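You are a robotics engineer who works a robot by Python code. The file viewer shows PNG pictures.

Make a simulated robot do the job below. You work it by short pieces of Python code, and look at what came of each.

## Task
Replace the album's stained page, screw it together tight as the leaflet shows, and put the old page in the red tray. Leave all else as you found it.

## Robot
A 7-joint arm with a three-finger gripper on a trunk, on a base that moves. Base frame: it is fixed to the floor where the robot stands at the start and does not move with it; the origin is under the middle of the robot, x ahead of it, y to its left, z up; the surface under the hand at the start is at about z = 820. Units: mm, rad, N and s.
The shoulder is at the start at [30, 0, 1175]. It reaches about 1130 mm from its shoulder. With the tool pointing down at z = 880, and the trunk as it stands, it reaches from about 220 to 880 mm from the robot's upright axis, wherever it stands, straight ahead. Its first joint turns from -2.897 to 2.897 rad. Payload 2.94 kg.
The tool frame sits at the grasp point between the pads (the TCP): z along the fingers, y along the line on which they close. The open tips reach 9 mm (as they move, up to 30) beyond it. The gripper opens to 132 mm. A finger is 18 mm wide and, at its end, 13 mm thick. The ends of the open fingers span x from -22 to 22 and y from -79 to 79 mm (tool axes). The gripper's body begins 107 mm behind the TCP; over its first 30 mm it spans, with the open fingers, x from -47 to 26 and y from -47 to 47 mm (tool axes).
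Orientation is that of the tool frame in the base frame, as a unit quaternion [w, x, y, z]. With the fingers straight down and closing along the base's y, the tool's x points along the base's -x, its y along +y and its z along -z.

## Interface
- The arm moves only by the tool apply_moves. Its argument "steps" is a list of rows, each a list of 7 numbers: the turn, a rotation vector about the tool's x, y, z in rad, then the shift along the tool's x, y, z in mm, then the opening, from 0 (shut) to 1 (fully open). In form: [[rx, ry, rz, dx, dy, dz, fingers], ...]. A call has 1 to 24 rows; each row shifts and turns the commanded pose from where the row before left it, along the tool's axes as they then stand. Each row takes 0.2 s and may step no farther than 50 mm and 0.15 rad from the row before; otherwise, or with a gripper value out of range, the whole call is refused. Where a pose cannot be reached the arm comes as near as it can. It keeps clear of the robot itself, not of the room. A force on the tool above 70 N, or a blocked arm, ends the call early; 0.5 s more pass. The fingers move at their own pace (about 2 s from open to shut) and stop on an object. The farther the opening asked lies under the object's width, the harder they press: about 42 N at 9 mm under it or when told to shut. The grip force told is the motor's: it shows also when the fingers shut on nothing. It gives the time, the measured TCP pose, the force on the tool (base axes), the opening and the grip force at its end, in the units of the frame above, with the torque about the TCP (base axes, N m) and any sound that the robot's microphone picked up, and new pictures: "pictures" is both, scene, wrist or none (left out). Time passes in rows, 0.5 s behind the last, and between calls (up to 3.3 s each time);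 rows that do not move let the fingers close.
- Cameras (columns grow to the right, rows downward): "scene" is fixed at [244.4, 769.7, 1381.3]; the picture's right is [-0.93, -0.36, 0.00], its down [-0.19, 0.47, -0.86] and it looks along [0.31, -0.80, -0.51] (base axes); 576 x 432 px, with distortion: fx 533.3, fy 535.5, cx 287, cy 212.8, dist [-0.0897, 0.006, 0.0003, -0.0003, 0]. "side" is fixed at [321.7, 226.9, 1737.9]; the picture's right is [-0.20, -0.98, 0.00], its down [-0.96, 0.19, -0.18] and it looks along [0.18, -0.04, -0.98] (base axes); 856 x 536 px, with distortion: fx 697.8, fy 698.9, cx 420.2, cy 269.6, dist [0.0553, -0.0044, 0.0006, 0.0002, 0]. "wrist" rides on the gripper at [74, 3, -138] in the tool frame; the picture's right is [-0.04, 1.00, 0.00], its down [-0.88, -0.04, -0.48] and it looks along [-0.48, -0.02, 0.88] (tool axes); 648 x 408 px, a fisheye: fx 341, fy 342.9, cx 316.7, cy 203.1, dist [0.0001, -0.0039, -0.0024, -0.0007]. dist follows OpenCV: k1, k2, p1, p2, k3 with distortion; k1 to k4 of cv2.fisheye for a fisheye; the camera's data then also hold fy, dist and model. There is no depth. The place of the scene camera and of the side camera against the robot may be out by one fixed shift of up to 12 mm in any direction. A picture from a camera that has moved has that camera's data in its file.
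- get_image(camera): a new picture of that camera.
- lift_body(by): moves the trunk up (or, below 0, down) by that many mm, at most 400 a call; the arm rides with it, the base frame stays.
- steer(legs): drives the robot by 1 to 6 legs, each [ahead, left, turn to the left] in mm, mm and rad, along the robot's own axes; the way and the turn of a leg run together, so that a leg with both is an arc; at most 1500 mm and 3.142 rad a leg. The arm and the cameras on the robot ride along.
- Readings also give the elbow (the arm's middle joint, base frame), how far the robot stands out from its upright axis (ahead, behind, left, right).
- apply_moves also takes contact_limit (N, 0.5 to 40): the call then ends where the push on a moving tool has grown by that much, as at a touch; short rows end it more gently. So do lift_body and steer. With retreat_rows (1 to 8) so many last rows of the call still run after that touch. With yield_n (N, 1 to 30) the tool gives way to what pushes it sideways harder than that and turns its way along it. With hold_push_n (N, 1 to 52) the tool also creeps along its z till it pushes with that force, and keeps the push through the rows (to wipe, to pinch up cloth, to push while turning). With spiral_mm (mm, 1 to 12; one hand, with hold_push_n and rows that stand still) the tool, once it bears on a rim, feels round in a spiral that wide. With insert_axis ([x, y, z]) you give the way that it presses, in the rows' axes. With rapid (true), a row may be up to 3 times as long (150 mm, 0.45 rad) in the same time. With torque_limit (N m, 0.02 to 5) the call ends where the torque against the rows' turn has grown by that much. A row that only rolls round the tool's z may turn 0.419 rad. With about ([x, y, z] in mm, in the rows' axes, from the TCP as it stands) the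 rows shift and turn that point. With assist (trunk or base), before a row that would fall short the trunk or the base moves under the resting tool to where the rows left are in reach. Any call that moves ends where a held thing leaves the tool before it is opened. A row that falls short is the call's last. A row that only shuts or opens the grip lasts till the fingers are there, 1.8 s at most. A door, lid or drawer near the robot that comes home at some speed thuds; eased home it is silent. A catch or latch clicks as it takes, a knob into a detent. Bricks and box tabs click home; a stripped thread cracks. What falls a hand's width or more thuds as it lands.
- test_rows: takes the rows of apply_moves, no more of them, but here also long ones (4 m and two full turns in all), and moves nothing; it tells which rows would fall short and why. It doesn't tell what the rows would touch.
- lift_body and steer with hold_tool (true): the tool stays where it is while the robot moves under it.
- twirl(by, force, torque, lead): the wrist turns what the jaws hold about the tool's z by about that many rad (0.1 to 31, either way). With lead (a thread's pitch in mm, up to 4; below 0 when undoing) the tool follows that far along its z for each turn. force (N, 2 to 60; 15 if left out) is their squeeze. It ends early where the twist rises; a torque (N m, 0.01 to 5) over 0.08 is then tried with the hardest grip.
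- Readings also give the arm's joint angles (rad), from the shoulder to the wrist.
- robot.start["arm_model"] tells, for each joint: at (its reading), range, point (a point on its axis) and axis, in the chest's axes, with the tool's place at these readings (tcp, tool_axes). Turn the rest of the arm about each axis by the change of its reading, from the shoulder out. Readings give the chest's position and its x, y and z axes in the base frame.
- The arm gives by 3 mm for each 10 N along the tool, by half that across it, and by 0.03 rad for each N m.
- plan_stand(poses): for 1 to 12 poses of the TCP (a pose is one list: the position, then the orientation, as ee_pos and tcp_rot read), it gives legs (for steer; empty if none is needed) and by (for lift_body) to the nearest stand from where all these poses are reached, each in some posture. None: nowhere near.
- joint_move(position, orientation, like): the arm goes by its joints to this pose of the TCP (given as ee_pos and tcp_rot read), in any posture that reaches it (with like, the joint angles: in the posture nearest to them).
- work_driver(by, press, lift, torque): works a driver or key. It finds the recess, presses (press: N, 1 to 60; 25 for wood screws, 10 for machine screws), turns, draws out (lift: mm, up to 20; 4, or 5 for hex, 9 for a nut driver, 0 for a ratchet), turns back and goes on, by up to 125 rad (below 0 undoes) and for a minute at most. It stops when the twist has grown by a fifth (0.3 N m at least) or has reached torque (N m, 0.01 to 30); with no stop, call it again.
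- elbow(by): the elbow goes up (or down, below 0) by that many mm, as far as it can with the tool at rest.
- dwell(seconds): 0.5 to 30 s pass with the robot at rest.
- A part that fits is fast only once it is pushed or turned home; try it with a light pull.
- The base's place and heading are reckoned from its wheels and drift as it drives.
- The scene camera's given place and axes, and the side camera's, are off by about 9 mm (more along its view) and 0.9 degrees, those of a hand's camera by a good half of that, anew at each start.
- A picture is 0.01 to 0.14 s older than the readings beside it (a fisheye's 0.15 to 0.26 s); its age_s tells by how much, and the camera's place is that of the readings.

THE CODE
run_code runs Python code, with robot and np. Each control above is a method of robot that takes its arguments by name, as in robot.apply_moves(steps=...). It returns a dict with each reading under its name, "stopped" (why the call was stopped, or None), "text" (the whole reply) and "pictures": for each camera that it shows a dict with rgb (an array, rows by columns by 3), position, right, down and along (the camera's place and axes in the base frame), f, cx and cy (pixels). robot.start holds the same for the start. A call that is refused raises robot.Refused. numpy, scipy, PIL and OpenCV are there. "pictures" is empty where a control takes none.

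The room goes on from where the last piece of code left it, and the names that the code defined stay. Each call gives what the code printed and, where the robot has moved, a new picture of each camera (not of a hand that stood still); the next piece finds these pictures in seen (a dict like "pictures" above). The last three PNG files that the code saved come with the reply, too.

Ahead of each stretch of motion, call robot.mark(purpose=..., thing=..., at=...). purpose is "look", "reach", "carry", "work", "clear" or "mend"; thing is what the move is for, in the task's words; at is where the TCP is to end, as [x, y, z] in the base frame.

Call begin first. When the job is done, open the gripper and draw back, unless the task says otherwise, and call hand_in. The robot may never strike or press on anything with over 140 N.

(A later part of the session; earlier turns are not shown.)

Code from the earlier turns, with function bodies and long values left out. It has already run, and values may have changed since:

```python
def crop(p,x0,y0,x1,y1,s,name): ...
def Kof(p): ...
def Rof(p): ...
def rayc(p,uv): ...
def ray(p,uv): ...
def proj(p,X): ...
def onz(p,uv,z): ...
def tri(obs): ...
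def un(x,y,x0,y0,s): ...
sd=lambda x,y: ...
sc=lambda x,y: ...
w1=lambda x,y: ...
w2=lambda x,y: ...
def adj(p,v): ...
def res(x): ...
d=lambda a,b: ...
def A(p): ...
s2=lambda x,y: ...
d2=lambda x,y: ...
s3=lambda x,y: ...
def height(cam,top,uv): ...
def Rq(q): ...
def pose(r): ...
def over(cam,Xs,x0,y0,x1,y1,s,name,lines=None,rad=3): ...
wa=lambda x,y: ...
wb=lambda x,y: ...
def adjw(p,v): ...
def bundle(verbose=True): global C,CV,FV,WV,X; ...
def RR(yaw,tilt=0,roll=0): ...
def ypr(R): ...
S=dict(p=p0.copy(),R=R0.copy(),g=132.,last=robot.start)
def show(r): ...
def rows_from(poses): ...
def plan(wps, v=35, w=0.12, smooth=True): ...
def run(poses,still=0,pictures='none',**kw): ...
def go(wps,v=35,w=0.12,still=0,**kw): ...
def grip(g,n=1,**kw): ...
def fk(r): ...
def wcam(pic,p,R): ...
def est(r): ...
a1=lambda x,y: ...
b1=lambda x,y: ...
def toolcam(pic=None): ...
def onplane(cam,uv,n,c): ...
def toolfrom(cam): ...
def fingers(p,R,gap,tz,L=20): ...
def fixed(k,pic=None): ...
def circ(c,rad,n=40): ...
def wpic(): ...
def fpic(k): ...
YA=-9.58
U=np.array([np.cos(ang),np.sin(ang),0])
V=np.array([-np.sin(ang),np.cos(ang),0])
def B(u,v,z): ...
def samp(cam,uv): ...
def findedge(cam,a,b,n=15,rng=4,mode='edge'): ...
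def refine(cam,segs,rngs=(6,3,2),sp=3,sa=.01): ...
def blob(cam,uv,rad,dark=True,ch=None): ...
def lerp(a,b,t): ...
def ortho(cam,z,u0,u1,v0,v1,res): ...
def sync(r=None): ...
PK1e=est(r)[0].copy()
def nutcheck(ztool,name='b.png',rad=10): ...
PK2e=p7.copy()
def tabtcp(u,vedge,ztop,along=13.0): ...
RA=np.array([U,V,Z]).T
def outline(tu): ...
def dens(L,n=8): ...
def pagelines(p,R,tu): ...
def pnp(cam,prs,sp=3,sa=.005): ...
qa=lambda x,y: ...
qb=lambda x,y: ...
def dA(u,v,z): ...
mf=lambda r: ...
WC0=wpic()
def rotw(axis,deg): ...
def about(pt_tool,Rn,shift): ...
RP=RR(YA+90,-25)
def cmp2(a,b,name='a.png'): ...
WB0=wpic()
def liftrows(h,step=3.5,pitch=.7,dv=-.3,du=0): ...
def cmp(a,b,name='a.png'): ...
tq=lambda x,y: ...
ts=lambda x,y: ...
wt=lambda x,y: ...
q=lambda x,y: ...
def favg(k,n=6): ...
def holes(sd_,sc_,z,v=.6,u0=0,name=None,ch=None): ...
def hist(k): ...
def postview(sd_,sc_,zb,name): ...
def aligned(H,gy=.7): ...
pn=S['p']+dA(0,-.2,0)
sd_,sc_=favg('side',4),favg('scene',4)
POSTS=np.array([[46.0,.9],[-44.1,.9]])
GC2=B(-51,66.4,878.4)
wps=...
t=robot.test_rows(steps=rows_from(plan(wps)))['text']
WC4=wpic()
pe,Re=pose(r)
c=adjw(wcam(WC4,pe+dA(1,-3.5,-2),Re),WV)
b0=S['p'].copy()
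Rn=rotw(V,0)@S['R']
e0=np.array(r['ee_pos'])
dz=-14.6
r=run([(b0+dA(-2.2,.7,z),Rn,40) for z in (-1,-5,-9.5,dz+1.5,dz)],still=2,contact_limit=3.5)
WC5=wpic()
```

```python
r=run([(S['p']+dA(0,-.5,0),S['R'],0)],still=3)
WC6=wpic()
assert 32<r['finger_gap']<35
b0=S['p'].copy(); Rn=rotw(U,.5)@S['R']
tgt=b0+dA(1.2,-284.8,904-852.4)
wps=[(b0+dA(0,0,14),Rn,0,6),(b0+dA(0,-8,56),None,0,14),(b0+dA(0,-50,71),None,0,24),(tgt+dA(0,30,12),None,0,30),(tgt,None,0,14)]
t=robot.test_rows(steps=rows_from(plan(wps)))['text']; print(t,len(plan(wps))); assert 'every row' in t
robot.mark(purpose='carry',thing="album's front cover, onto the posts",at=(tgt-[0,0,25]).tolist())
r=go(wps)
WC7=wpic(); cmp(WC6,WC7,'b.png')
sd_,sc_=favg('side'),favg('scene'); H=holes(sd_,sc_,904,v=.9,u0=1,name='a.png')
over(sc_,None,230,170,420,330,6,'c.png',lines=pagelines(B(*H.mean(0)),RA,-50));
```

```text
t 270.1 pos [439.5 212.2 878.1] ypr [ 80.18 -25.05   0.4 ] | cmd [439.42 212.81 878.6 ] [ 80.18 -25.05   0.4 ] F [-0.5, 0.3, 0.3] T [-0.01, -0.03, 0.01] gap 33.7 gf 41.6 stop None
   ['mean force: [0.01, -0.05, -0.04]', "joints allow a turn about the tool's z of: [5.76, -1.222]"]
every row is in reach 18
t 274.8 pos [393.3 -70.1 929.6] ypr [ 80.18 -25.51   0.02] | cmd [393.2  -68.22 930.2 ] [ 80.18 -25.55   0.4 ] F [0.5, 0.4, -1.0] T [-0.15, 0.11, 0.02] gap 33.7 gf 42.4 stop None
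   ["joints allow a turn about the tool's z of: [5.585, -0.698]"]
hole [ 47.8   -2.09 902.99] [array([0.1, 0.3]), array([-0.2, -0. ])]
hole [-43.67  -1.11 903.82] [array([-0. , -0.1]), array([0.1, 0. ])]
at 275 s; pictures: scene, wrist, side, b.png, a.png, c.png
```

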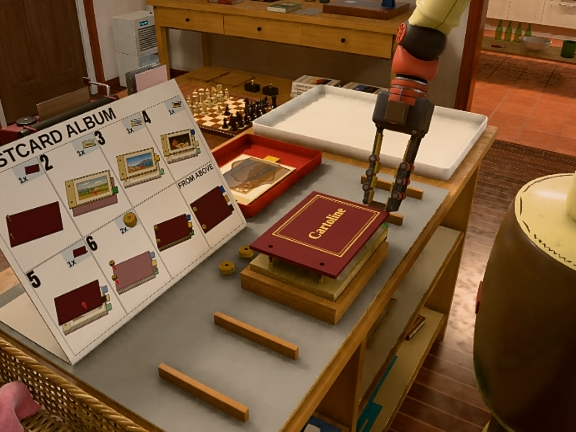

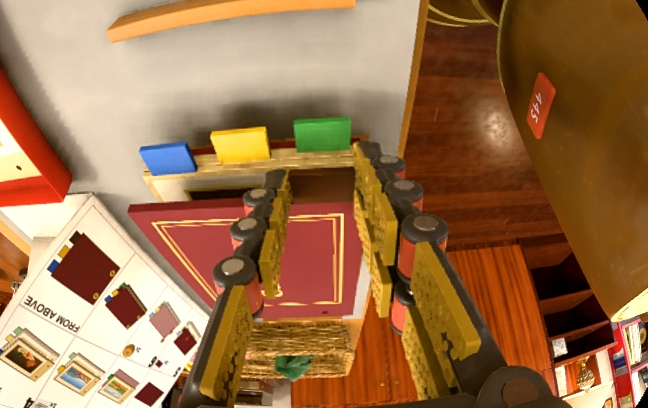

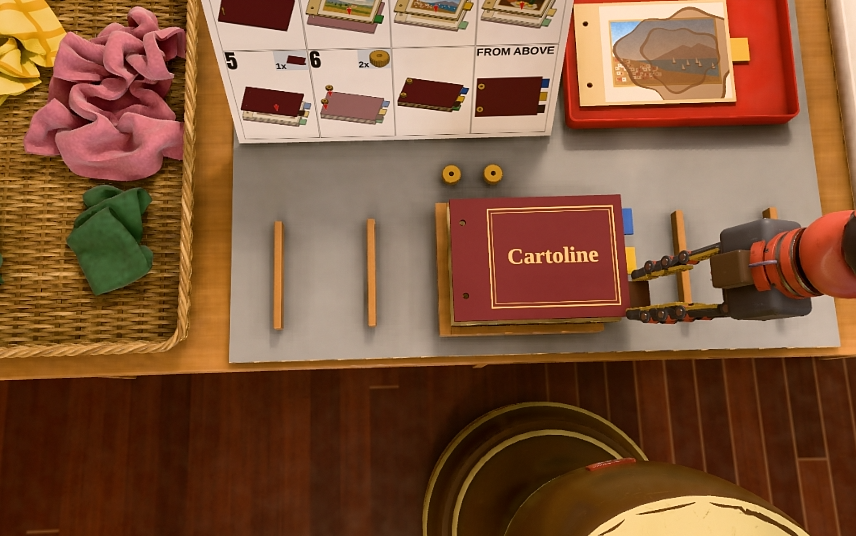

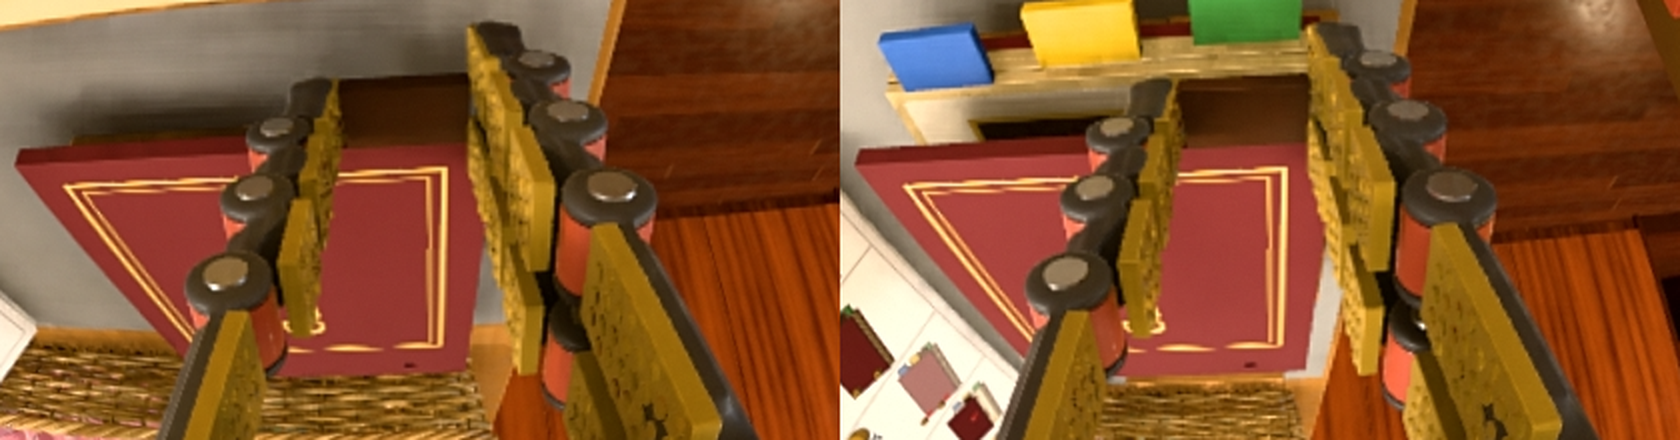

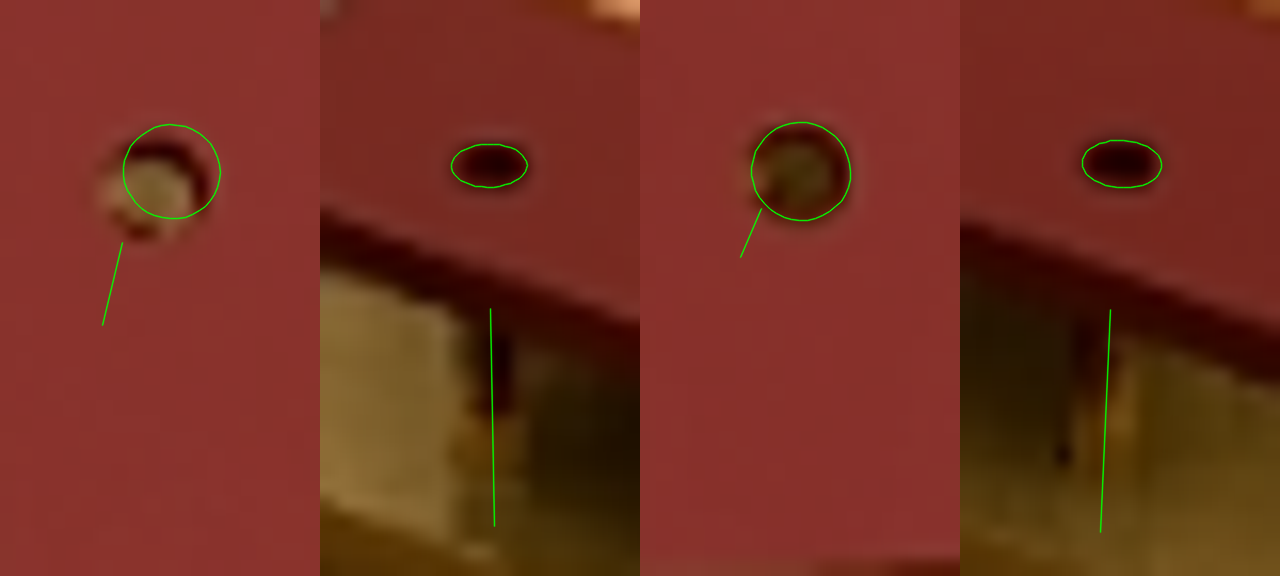

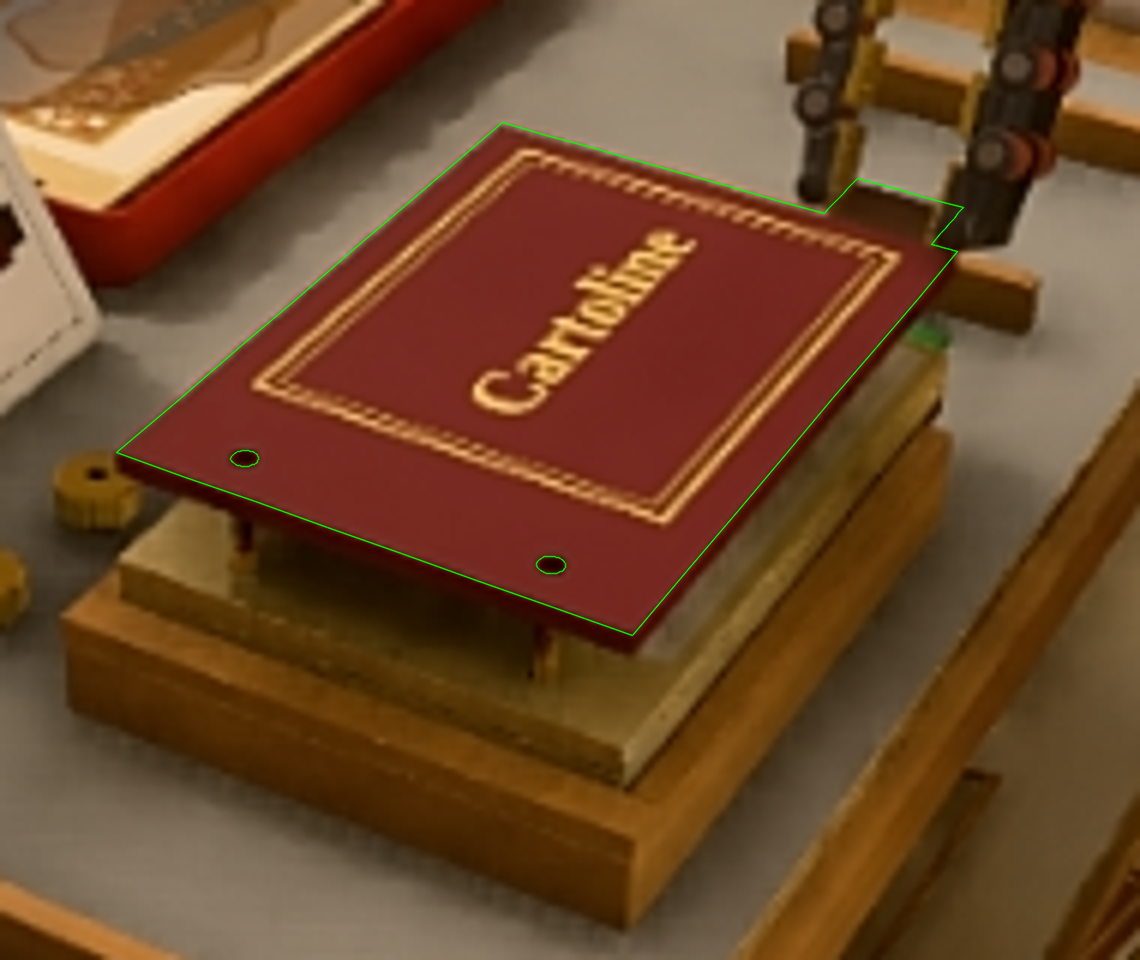

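```python
CH=np.array([1,-1,0.])
H=holes(sd_,sc_,904,v=-1,u0=1,ch=CH)
t=POSTS.mean(0)-H[:,:2].mean(0); print(t); assert np.abs(t).max()<3
pn=S['p']+dA(t[0]*.8,t[1]*.55,0)
r=run([(pn+dA(0,0,-2),S['R'],0),(pn+dA(0,0,-4.3),S['R'],0),(pn+dA(0,0,-5.3),S['R'],0)])
sd_,sc_=favg('side'),favg('scene'); H=holes(sd_,sc_,898.7,v=.9,u0=1,name='a.png',ch=CH)
err=np.abs(H[:,:2]-POSTS).max(); print(err)
if err<1.2:
    t=POSTS.mean(0)-H[:,:2].mean(0); pn=S['p']+dA(t[0]*.7,t[1]*.7,0)
    r=run([(pn+dA(0,0,-z),S['R'],0) for z in (.7,2.2,3.7,5.2,7.5,10,12)],still=2,contact_limit=3.5)
    sd_,sc_=favg('side',3),favg('scene',3); postview(sd_,sc_,886.7,'b.png'); cmp(WC7,wpic(),'c.png')
```

```text
hole [ 46.35  -0.66 904.19] [array([-0., -0.]), array([0., 0.])]
hole [-43.84  -0.9  904.07] [array([-0. , -0.1]), array([0.1, 0. ])]
[-0.3   1.68]
t 275.7 pos [393.4 -67.5 923.8] ypr [ 80.42 -25.5    0.08] | cmd [393.12 -67.27 924.9 ] [ 80.18 -25.55   0.4 ] F [0.3, -0.5, -1.4] T [-0.17, 0.09, 0.03] gap 33.7 gf 42.1 stop None
   ["joints allow a turn about the tool's z of: [5.585, -0.698]"]
hole [ 45.9    1.25 899.92] [array([-0.1, -0.2]), array([0.1, 0. ])]
hole [-44.44   1.01 899.82] [array([-0. , -0.1]), array([0.1, 0. ])]
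0.34925196515878454
t 277.7 pos [393.  -69.5 912.7] ypr [ 80.23 -25.51   0.2 ] | cmd [393.24 -67.45 912.9 ] [ 80.18 -25.55   0.4 ] F [0.0, -0.9, -1.6] T [-0.14, 0.07, 0.0] gap 33.7 gf 42.0 stop None
   ['mean force: [0.29, -0.05, -1.56]', "joints allow a turn about the tool's z of: [5.76, -0.698]"]
at 278 s; pictures: scene, wrist, side, a.png, b.png, c.png
```

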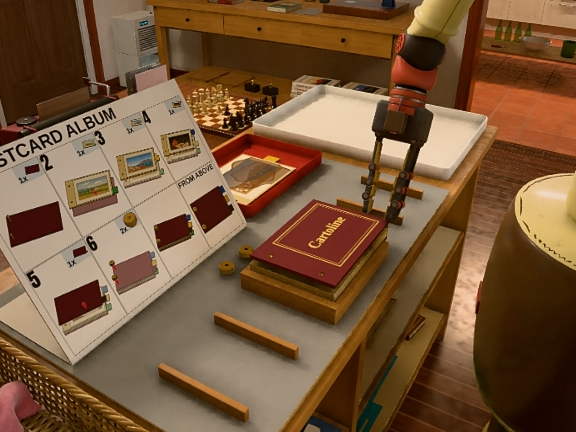

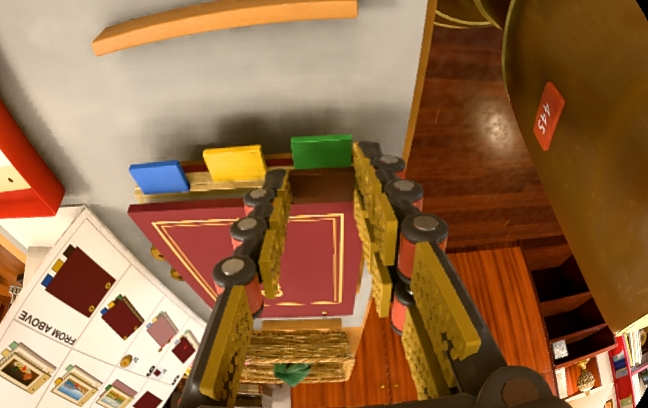

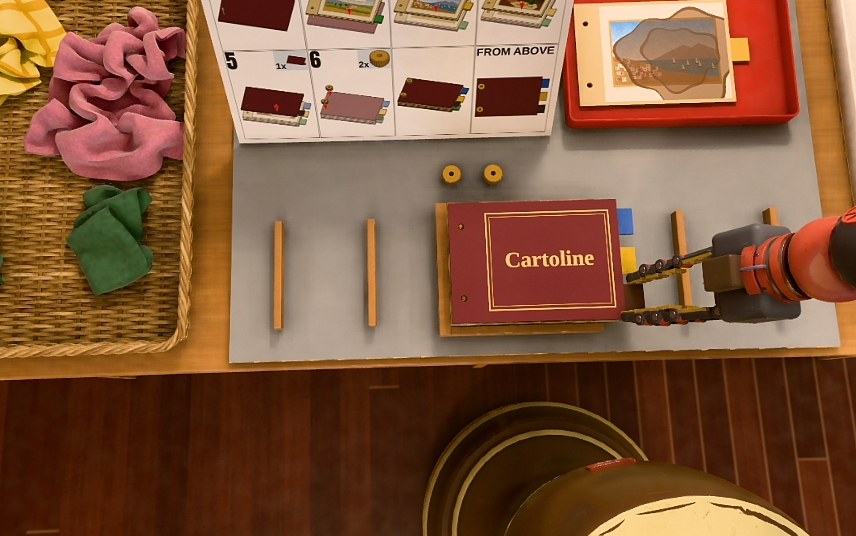

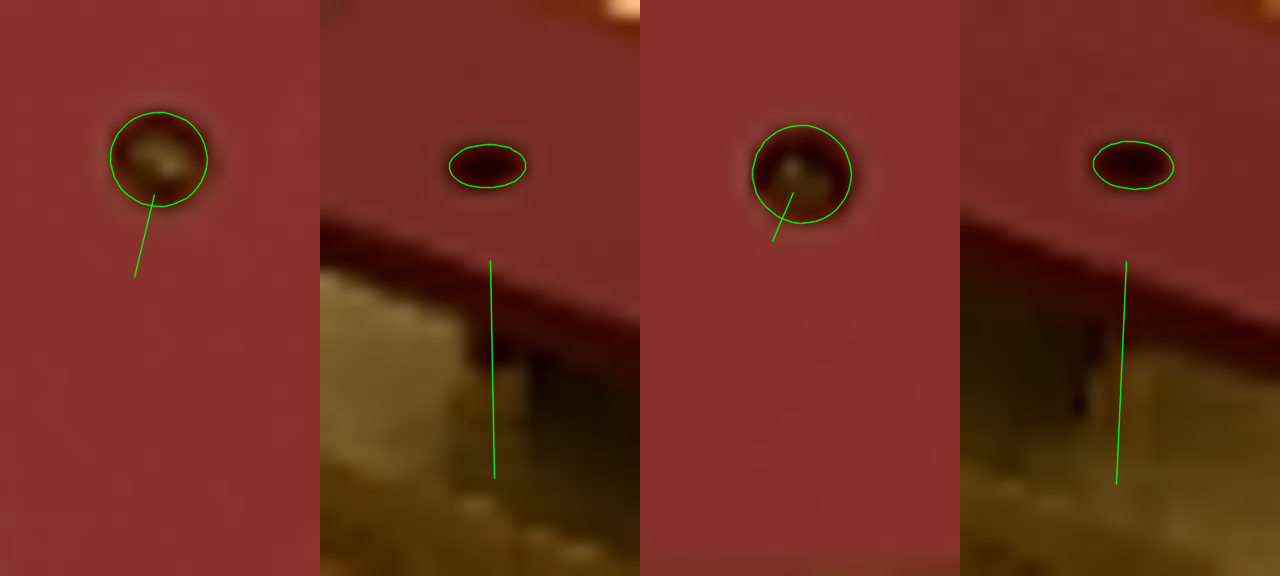

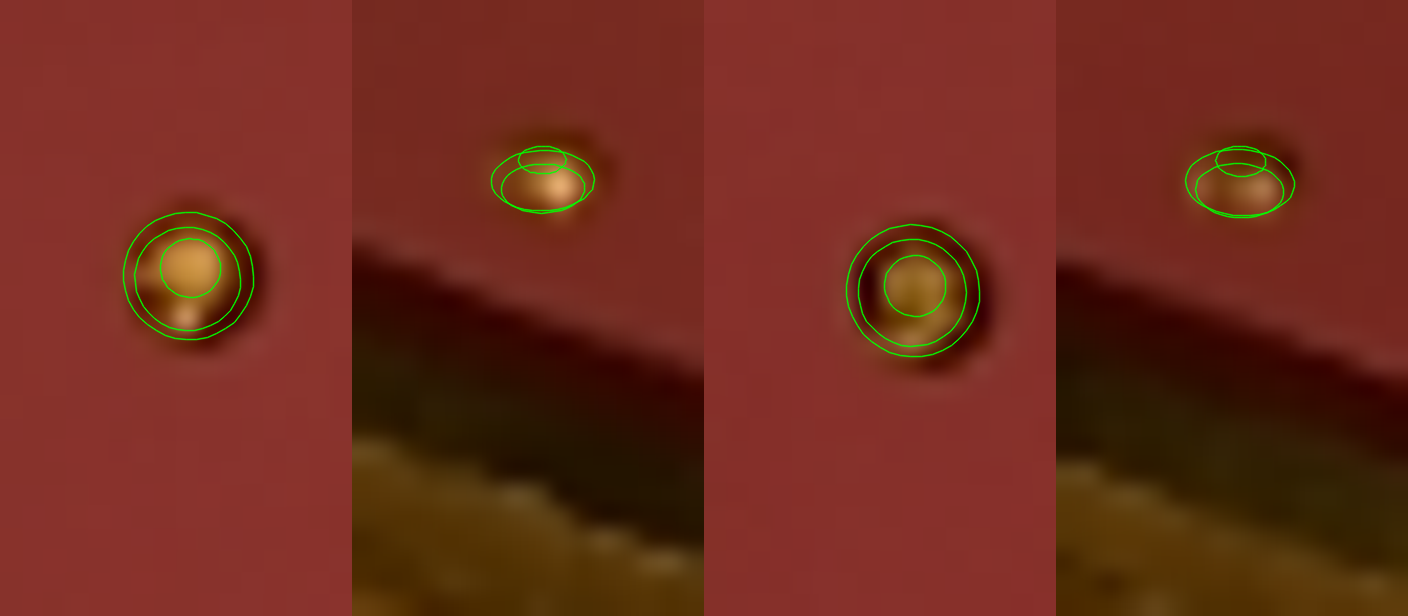

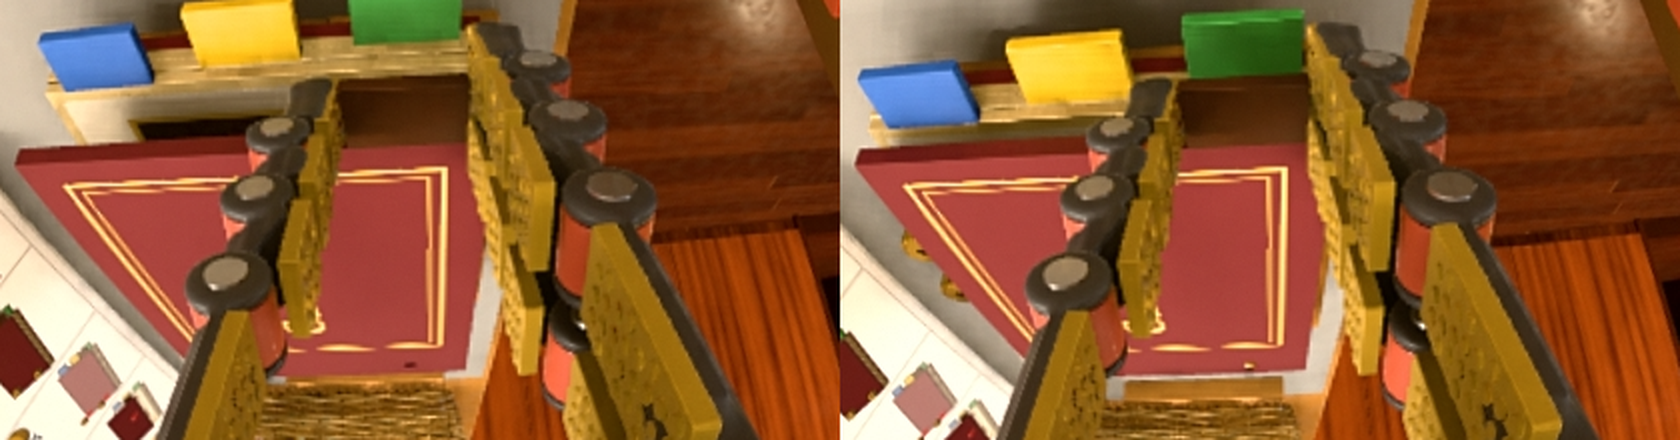

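```python
pn=S['p']+dA(0,.2,0)
r=run([(pn+dA(0,0,-z),S['R'],0) for z in (2.5,5,6.8,8.2,9.5,10.8,12)],contact_limit=4)
sd_,sc_=favg('side'),favg('scene'); postview(sd_,sc_,878.7,'a.png'); cmp(WC0,wpic(),'b.png'); G2=(sd_,sc_)
NUT=[]
for g in (B(130,-50,841),B(128,8,841)):
    ob=[(cam,blob(cam,blob(cam,proj(cam,g)[0],rad),rad)) for cam,rad in((sd_,5),(sc_,3.5))]; x,e=tri(ob); NUT.append(x); print(A(x),e)
print(A(PK1e),A(PK2e))
```

```text
t 279.3 pos [393.4 -68.  906. ] ypr [ 80.38 -25.51   0.24] | cmd [393.4 -68.  906. ] [ 80.38 -25.51   0.24] F [0.2, 0.3, -1.0] T [-0.17, 0.07, -0.06] gap 33.7 gf 41.8 stop stopped in row 6: the force on the tool changed by as much as was asked; the commanded pose now lies on the row's line, as far along as the tool got
   ["joints allow a turn about the tool's z of: [5.76, -0.698]", "stopped in row 6: the force on the tool changed by as much as was asked; the commanded pose now lies on the row's line, as far along as the tool got"]
[129.24 -48.6  841.21] [array([-0. , -0.1]), array([0., 0.])]
[130.07   7.17 841.21] [array([-0.1, -0.1]), array([0.1, 0. ])]
[129.49 -48.15 859.06] [127.35   8.29 860.59]
at 279 s; pictures: scene, wrist, side, a.png, b.png
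```

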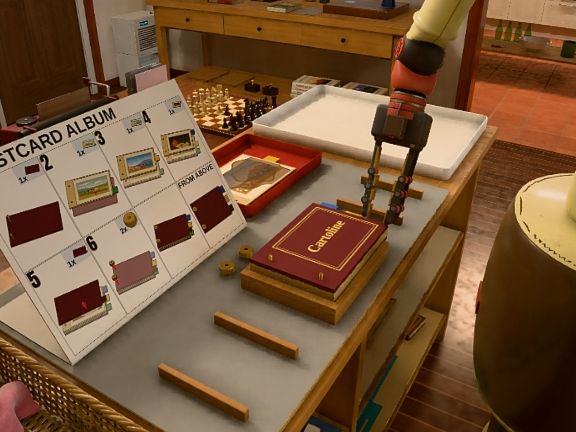

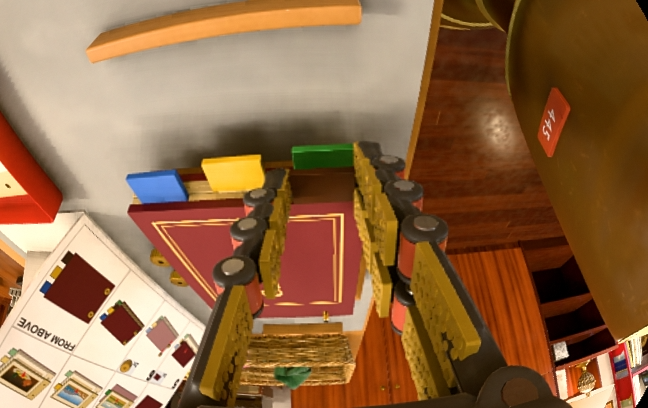

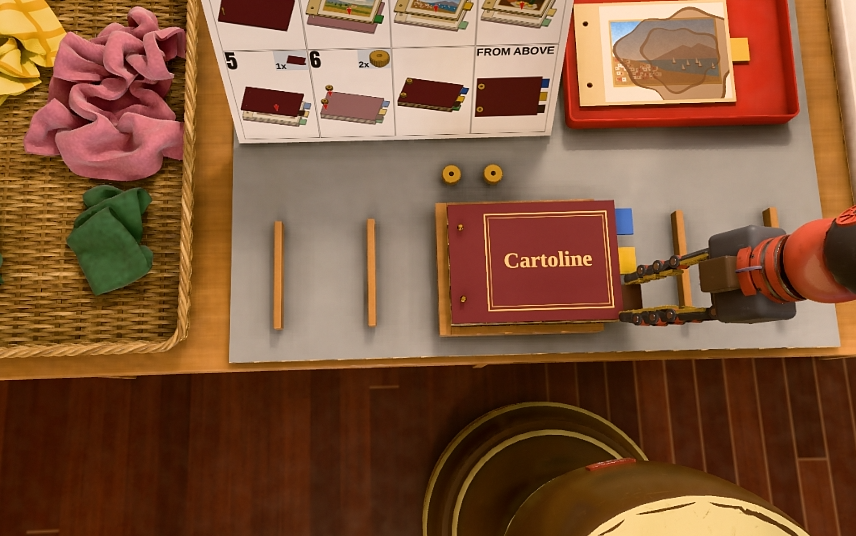

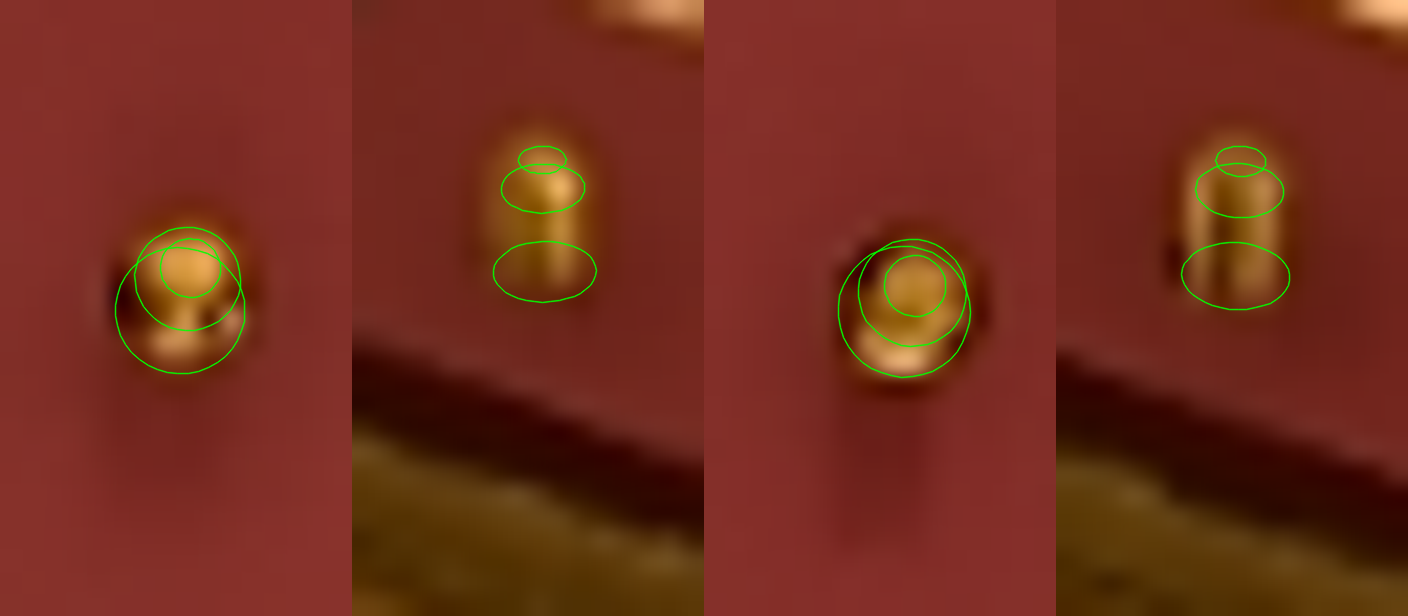

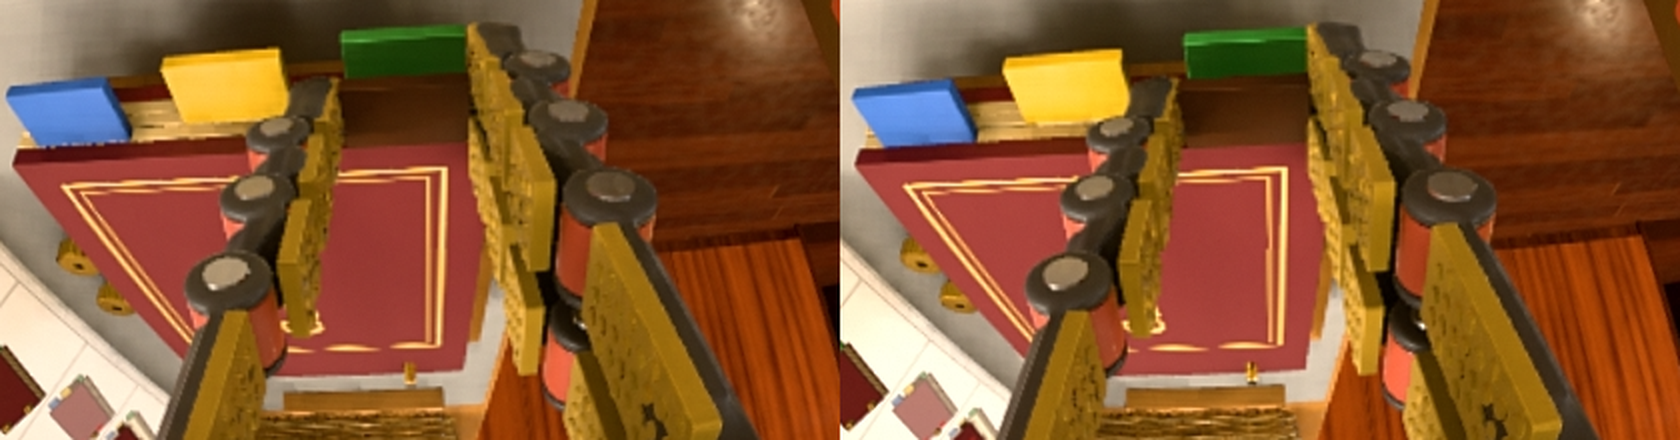

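```python
S['g']=0; b0=S['p'].copy(); RN=RR(YA+90); N1=B(128.5,-48.6,860)
wps=[(b0+dA(0,0,20),None,40,12),(b0+dA(10,8,42),None,40,30),(B(105,-70,935),RR(YA+90,-4),38),(N1+[0,0,50],RN,38,28),(N1+[0,0,19],RN,38,15)]
t=robot.test_rows(steps=rows_from(plan(wps)))['text']; print(t); assert 'every row' in t
robot.mark(purpose='clear',thing="album's front cover",at=(b0+dA(10,8,42)).tolist())
grip(40)
robot.mark(purpose='reach',thing='near album nut',at=N1.tolist())
r=go(wps); print(A(np.array(r['ee_pos'])),A(est(r)[0]))
zt=(r['ee_pos'][2]+est(r)[0][2])/2-841.2
e=nutcheck(zt)
sd_,sc_=favg('side'),favg('scene'); postview(sd_,sc_,878.7,'a.png'); G2=(sd_,sc_)
```

```text
every row is in reach
t 280.3 pos [393.7 -68.1 904.3] ypr [ 80.32 -25.44   0.14] | cmd [393.4 -68.  906. ] [ 80.38 -25.51   0.24] F [-0.6, -0.3, 0.8] T [0.02, -0.01, 0.05] gap 40.1 gf 0.9 stop None
   ['mean force: [-0.17, -0.28, 0.21]', "joints allow a turn about the tool's z of: [5.76, -0.698]"]
t 284.3 pos [598.9  68.3 880. ] ypr [80.51 -0.07 -0.09] | cmd [597.59  68.42 879.  ] [80.42  0.   -0.  ] F [0.0, -0.2, 0.2] T [0.0, 0.04, -0.01] gap 37.3 gf 0.1 stop None
   ["joints allow a turn about the tool's z of: [4.189, -1.571]"]
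[129.81 -48.51 880.  ] [129.5  -48.22 878.21]
nut in tool [-0.73  1.9  37.91] [325.67 177.25]
at 284 s; pictures: scene, wrist, side, b.png, a.png
```

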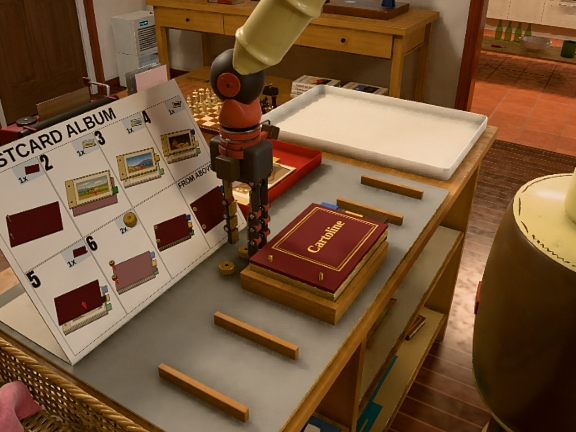

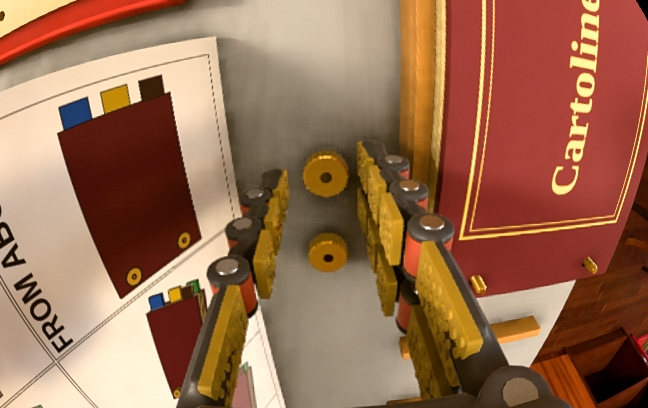

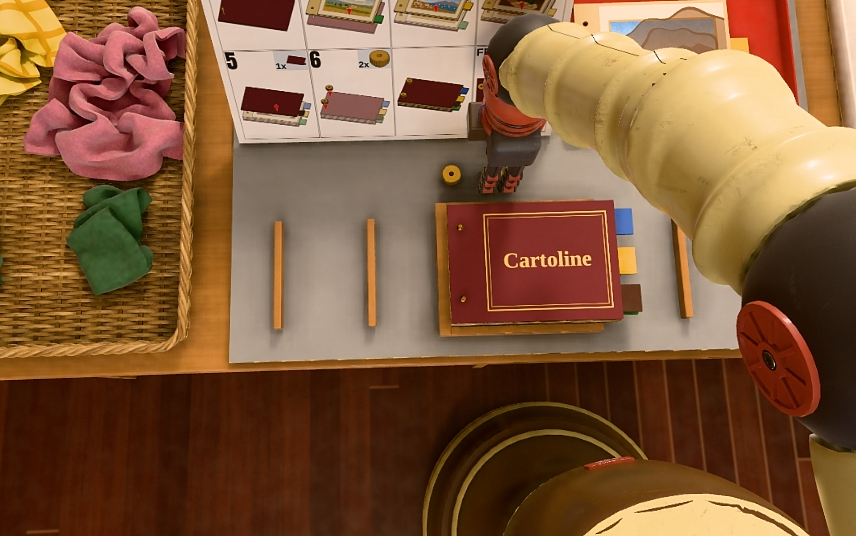

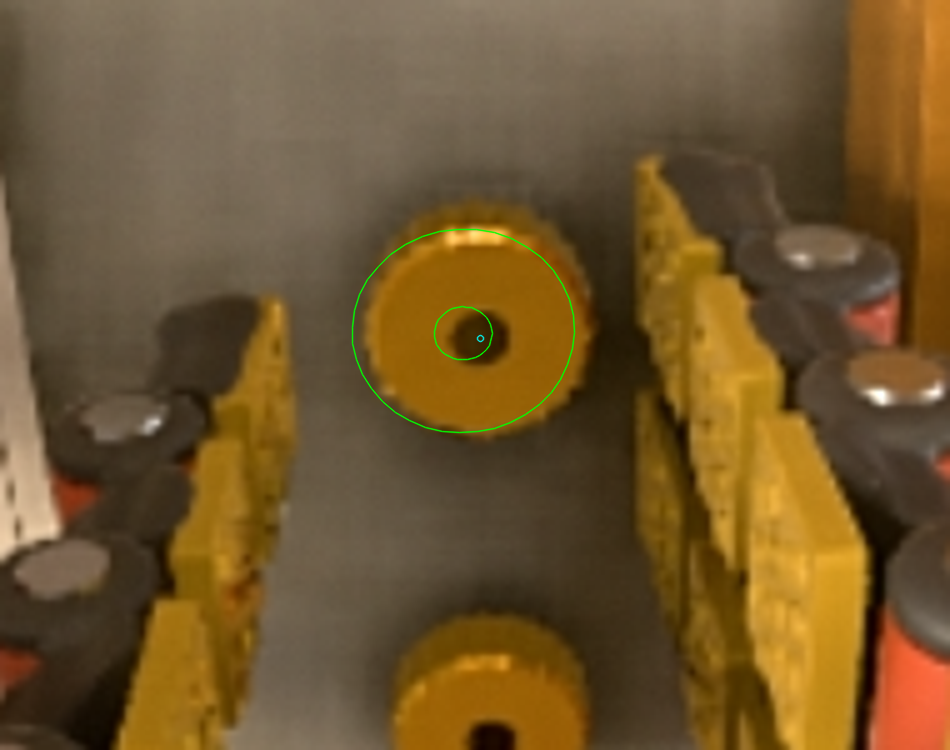

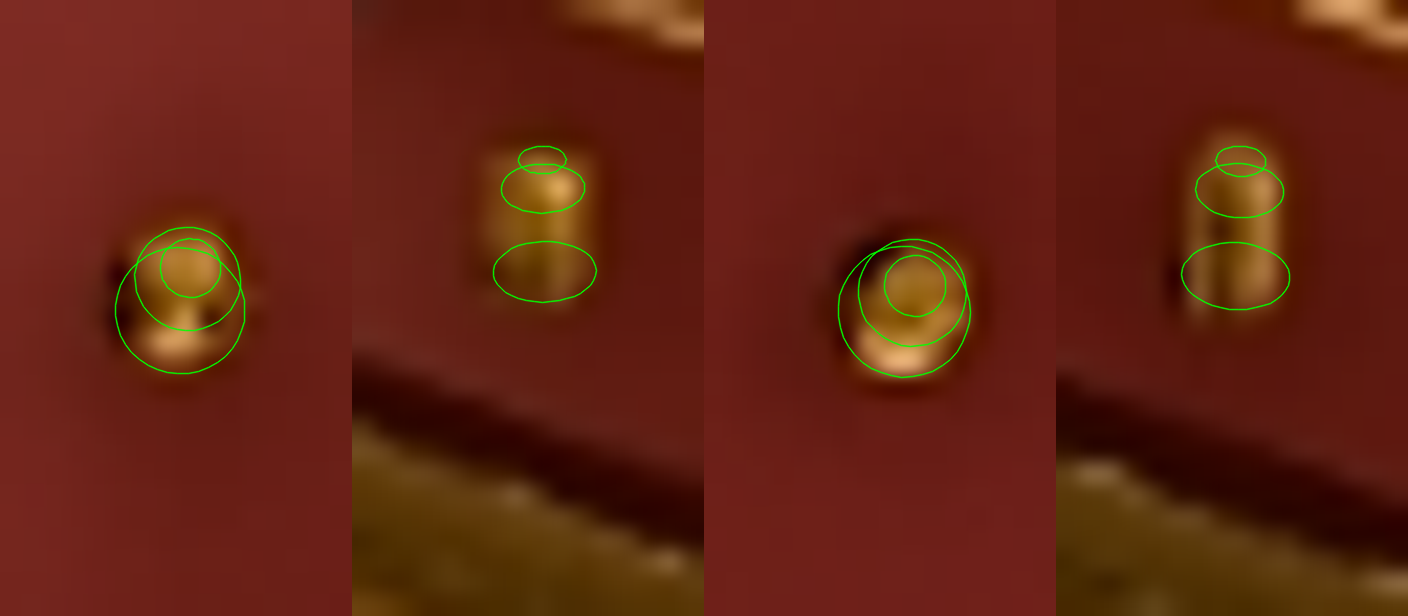

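```python
tgt=S['p']+S['R']@[e[0]*.6,(e[1]-.35)*.8,zt-18.2]
r=go([(tgt+[0,0,10],None,38),(tgt,None,38)],v=8,contact_limit=6)
e=nutcheck(18.2,'a.png')
assert not r['stopped'] and np.hypot(e[0],e[1])<2
r=grip(0,3); e=nutcheck(18.2,'a.png'); zN1=S['p'][2]
assert 22<r['finger_gap']<25.5
b0=S['p'].copy(); PN=b0+dA(POSTS[1,0]-129.24,POSTS[1,1]+48.6,890-826.2)
robot.mark(purpose='carry',thing='near album nut, onto its post',at=(PN-[0,0,6]).tolist())
wps=[(b0+[0,0,45],None,0,22),(b0+dA(-20,6,80),None,0,30),(PN+dA(20,-5,22),None,0,32),(PN+[0,0,8],None,0,14)]
r=go(wps); print(A(np.array(r['ee_pos'])),A(est(r)[0]),r['joint angles'])
WP=wpic(); pe,Re=pose(r)
c=adjw(wcam(WP,pe,Re),WV)
over(c,None,0,0,648,408,2.2,'b.png',lines=pagelines(B(.95,1.1,878.7),RA,-50))
sc_=favg('scene'); over(sc_,None,290,235,355,295,14,'c.png',lines=[[B(*POSTS[1],878),B(*POSTS[1],925)],circ(B(*POSTS[1],913),12.3),circ(B(*POSTS[1],901),12.3)]);
```

```text
t 285.7 pos [598.8  69.5 859.6] ypr [80.51  0.09 -0.07] | cmd [596.44  69.06 859.29] [80.42  0.   -0.  ] F [-0.1, 0.8, 0.0] T [-0.02, 0.02, -0.01] gap 37.3 gf 0.0 stop None
   ["joints allow a turn about the tool's z of: [4.189, -1.571]"]
nut in tool [ 0.02  0.92 18.2 ] [324.79 192.25]
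t 287.2 pos [599.2  69.  859.8] ypr [80.51 -0.35  0.3 ] | cmd [596.44  69.06 859.29] [80.42  0.   -0.  ] F [-0.9, 0.2, -0.3] T [0.0, 0.01, -0.01] gap 23.6 gf 42.3 stop None
   ['mean force: [0.0, 0.0, 0.47]', "joints allow a turn about the tool's z of: [4.189, -1.571]"]
nut in tool [-0.88  0.41 18.2 ] [323.86 193.9 ]
t 290.1 pos [434.  146.4 931.1] ypr [80.43  0.07  0.09] | cmd [433.76 146.72 931.09] [80.42  0.   -0.  ] F [-0.5, -0.1, 0.0] T [0.02, 0.01, 0.03] gap 23.6 gf 41.8 stop None
   ["joints allow a turn about the tool's z of: [4.014, -1.92]"]
[-45.79   1.06 931.1 ] [-45.52   1.11 928.57] [-0.347, -0.068, 0.857, 1.798, 0.0, 0.552, -1.056]
at 290 s; pictures: scene, wrist, side, a.png, b.png, c.png
```

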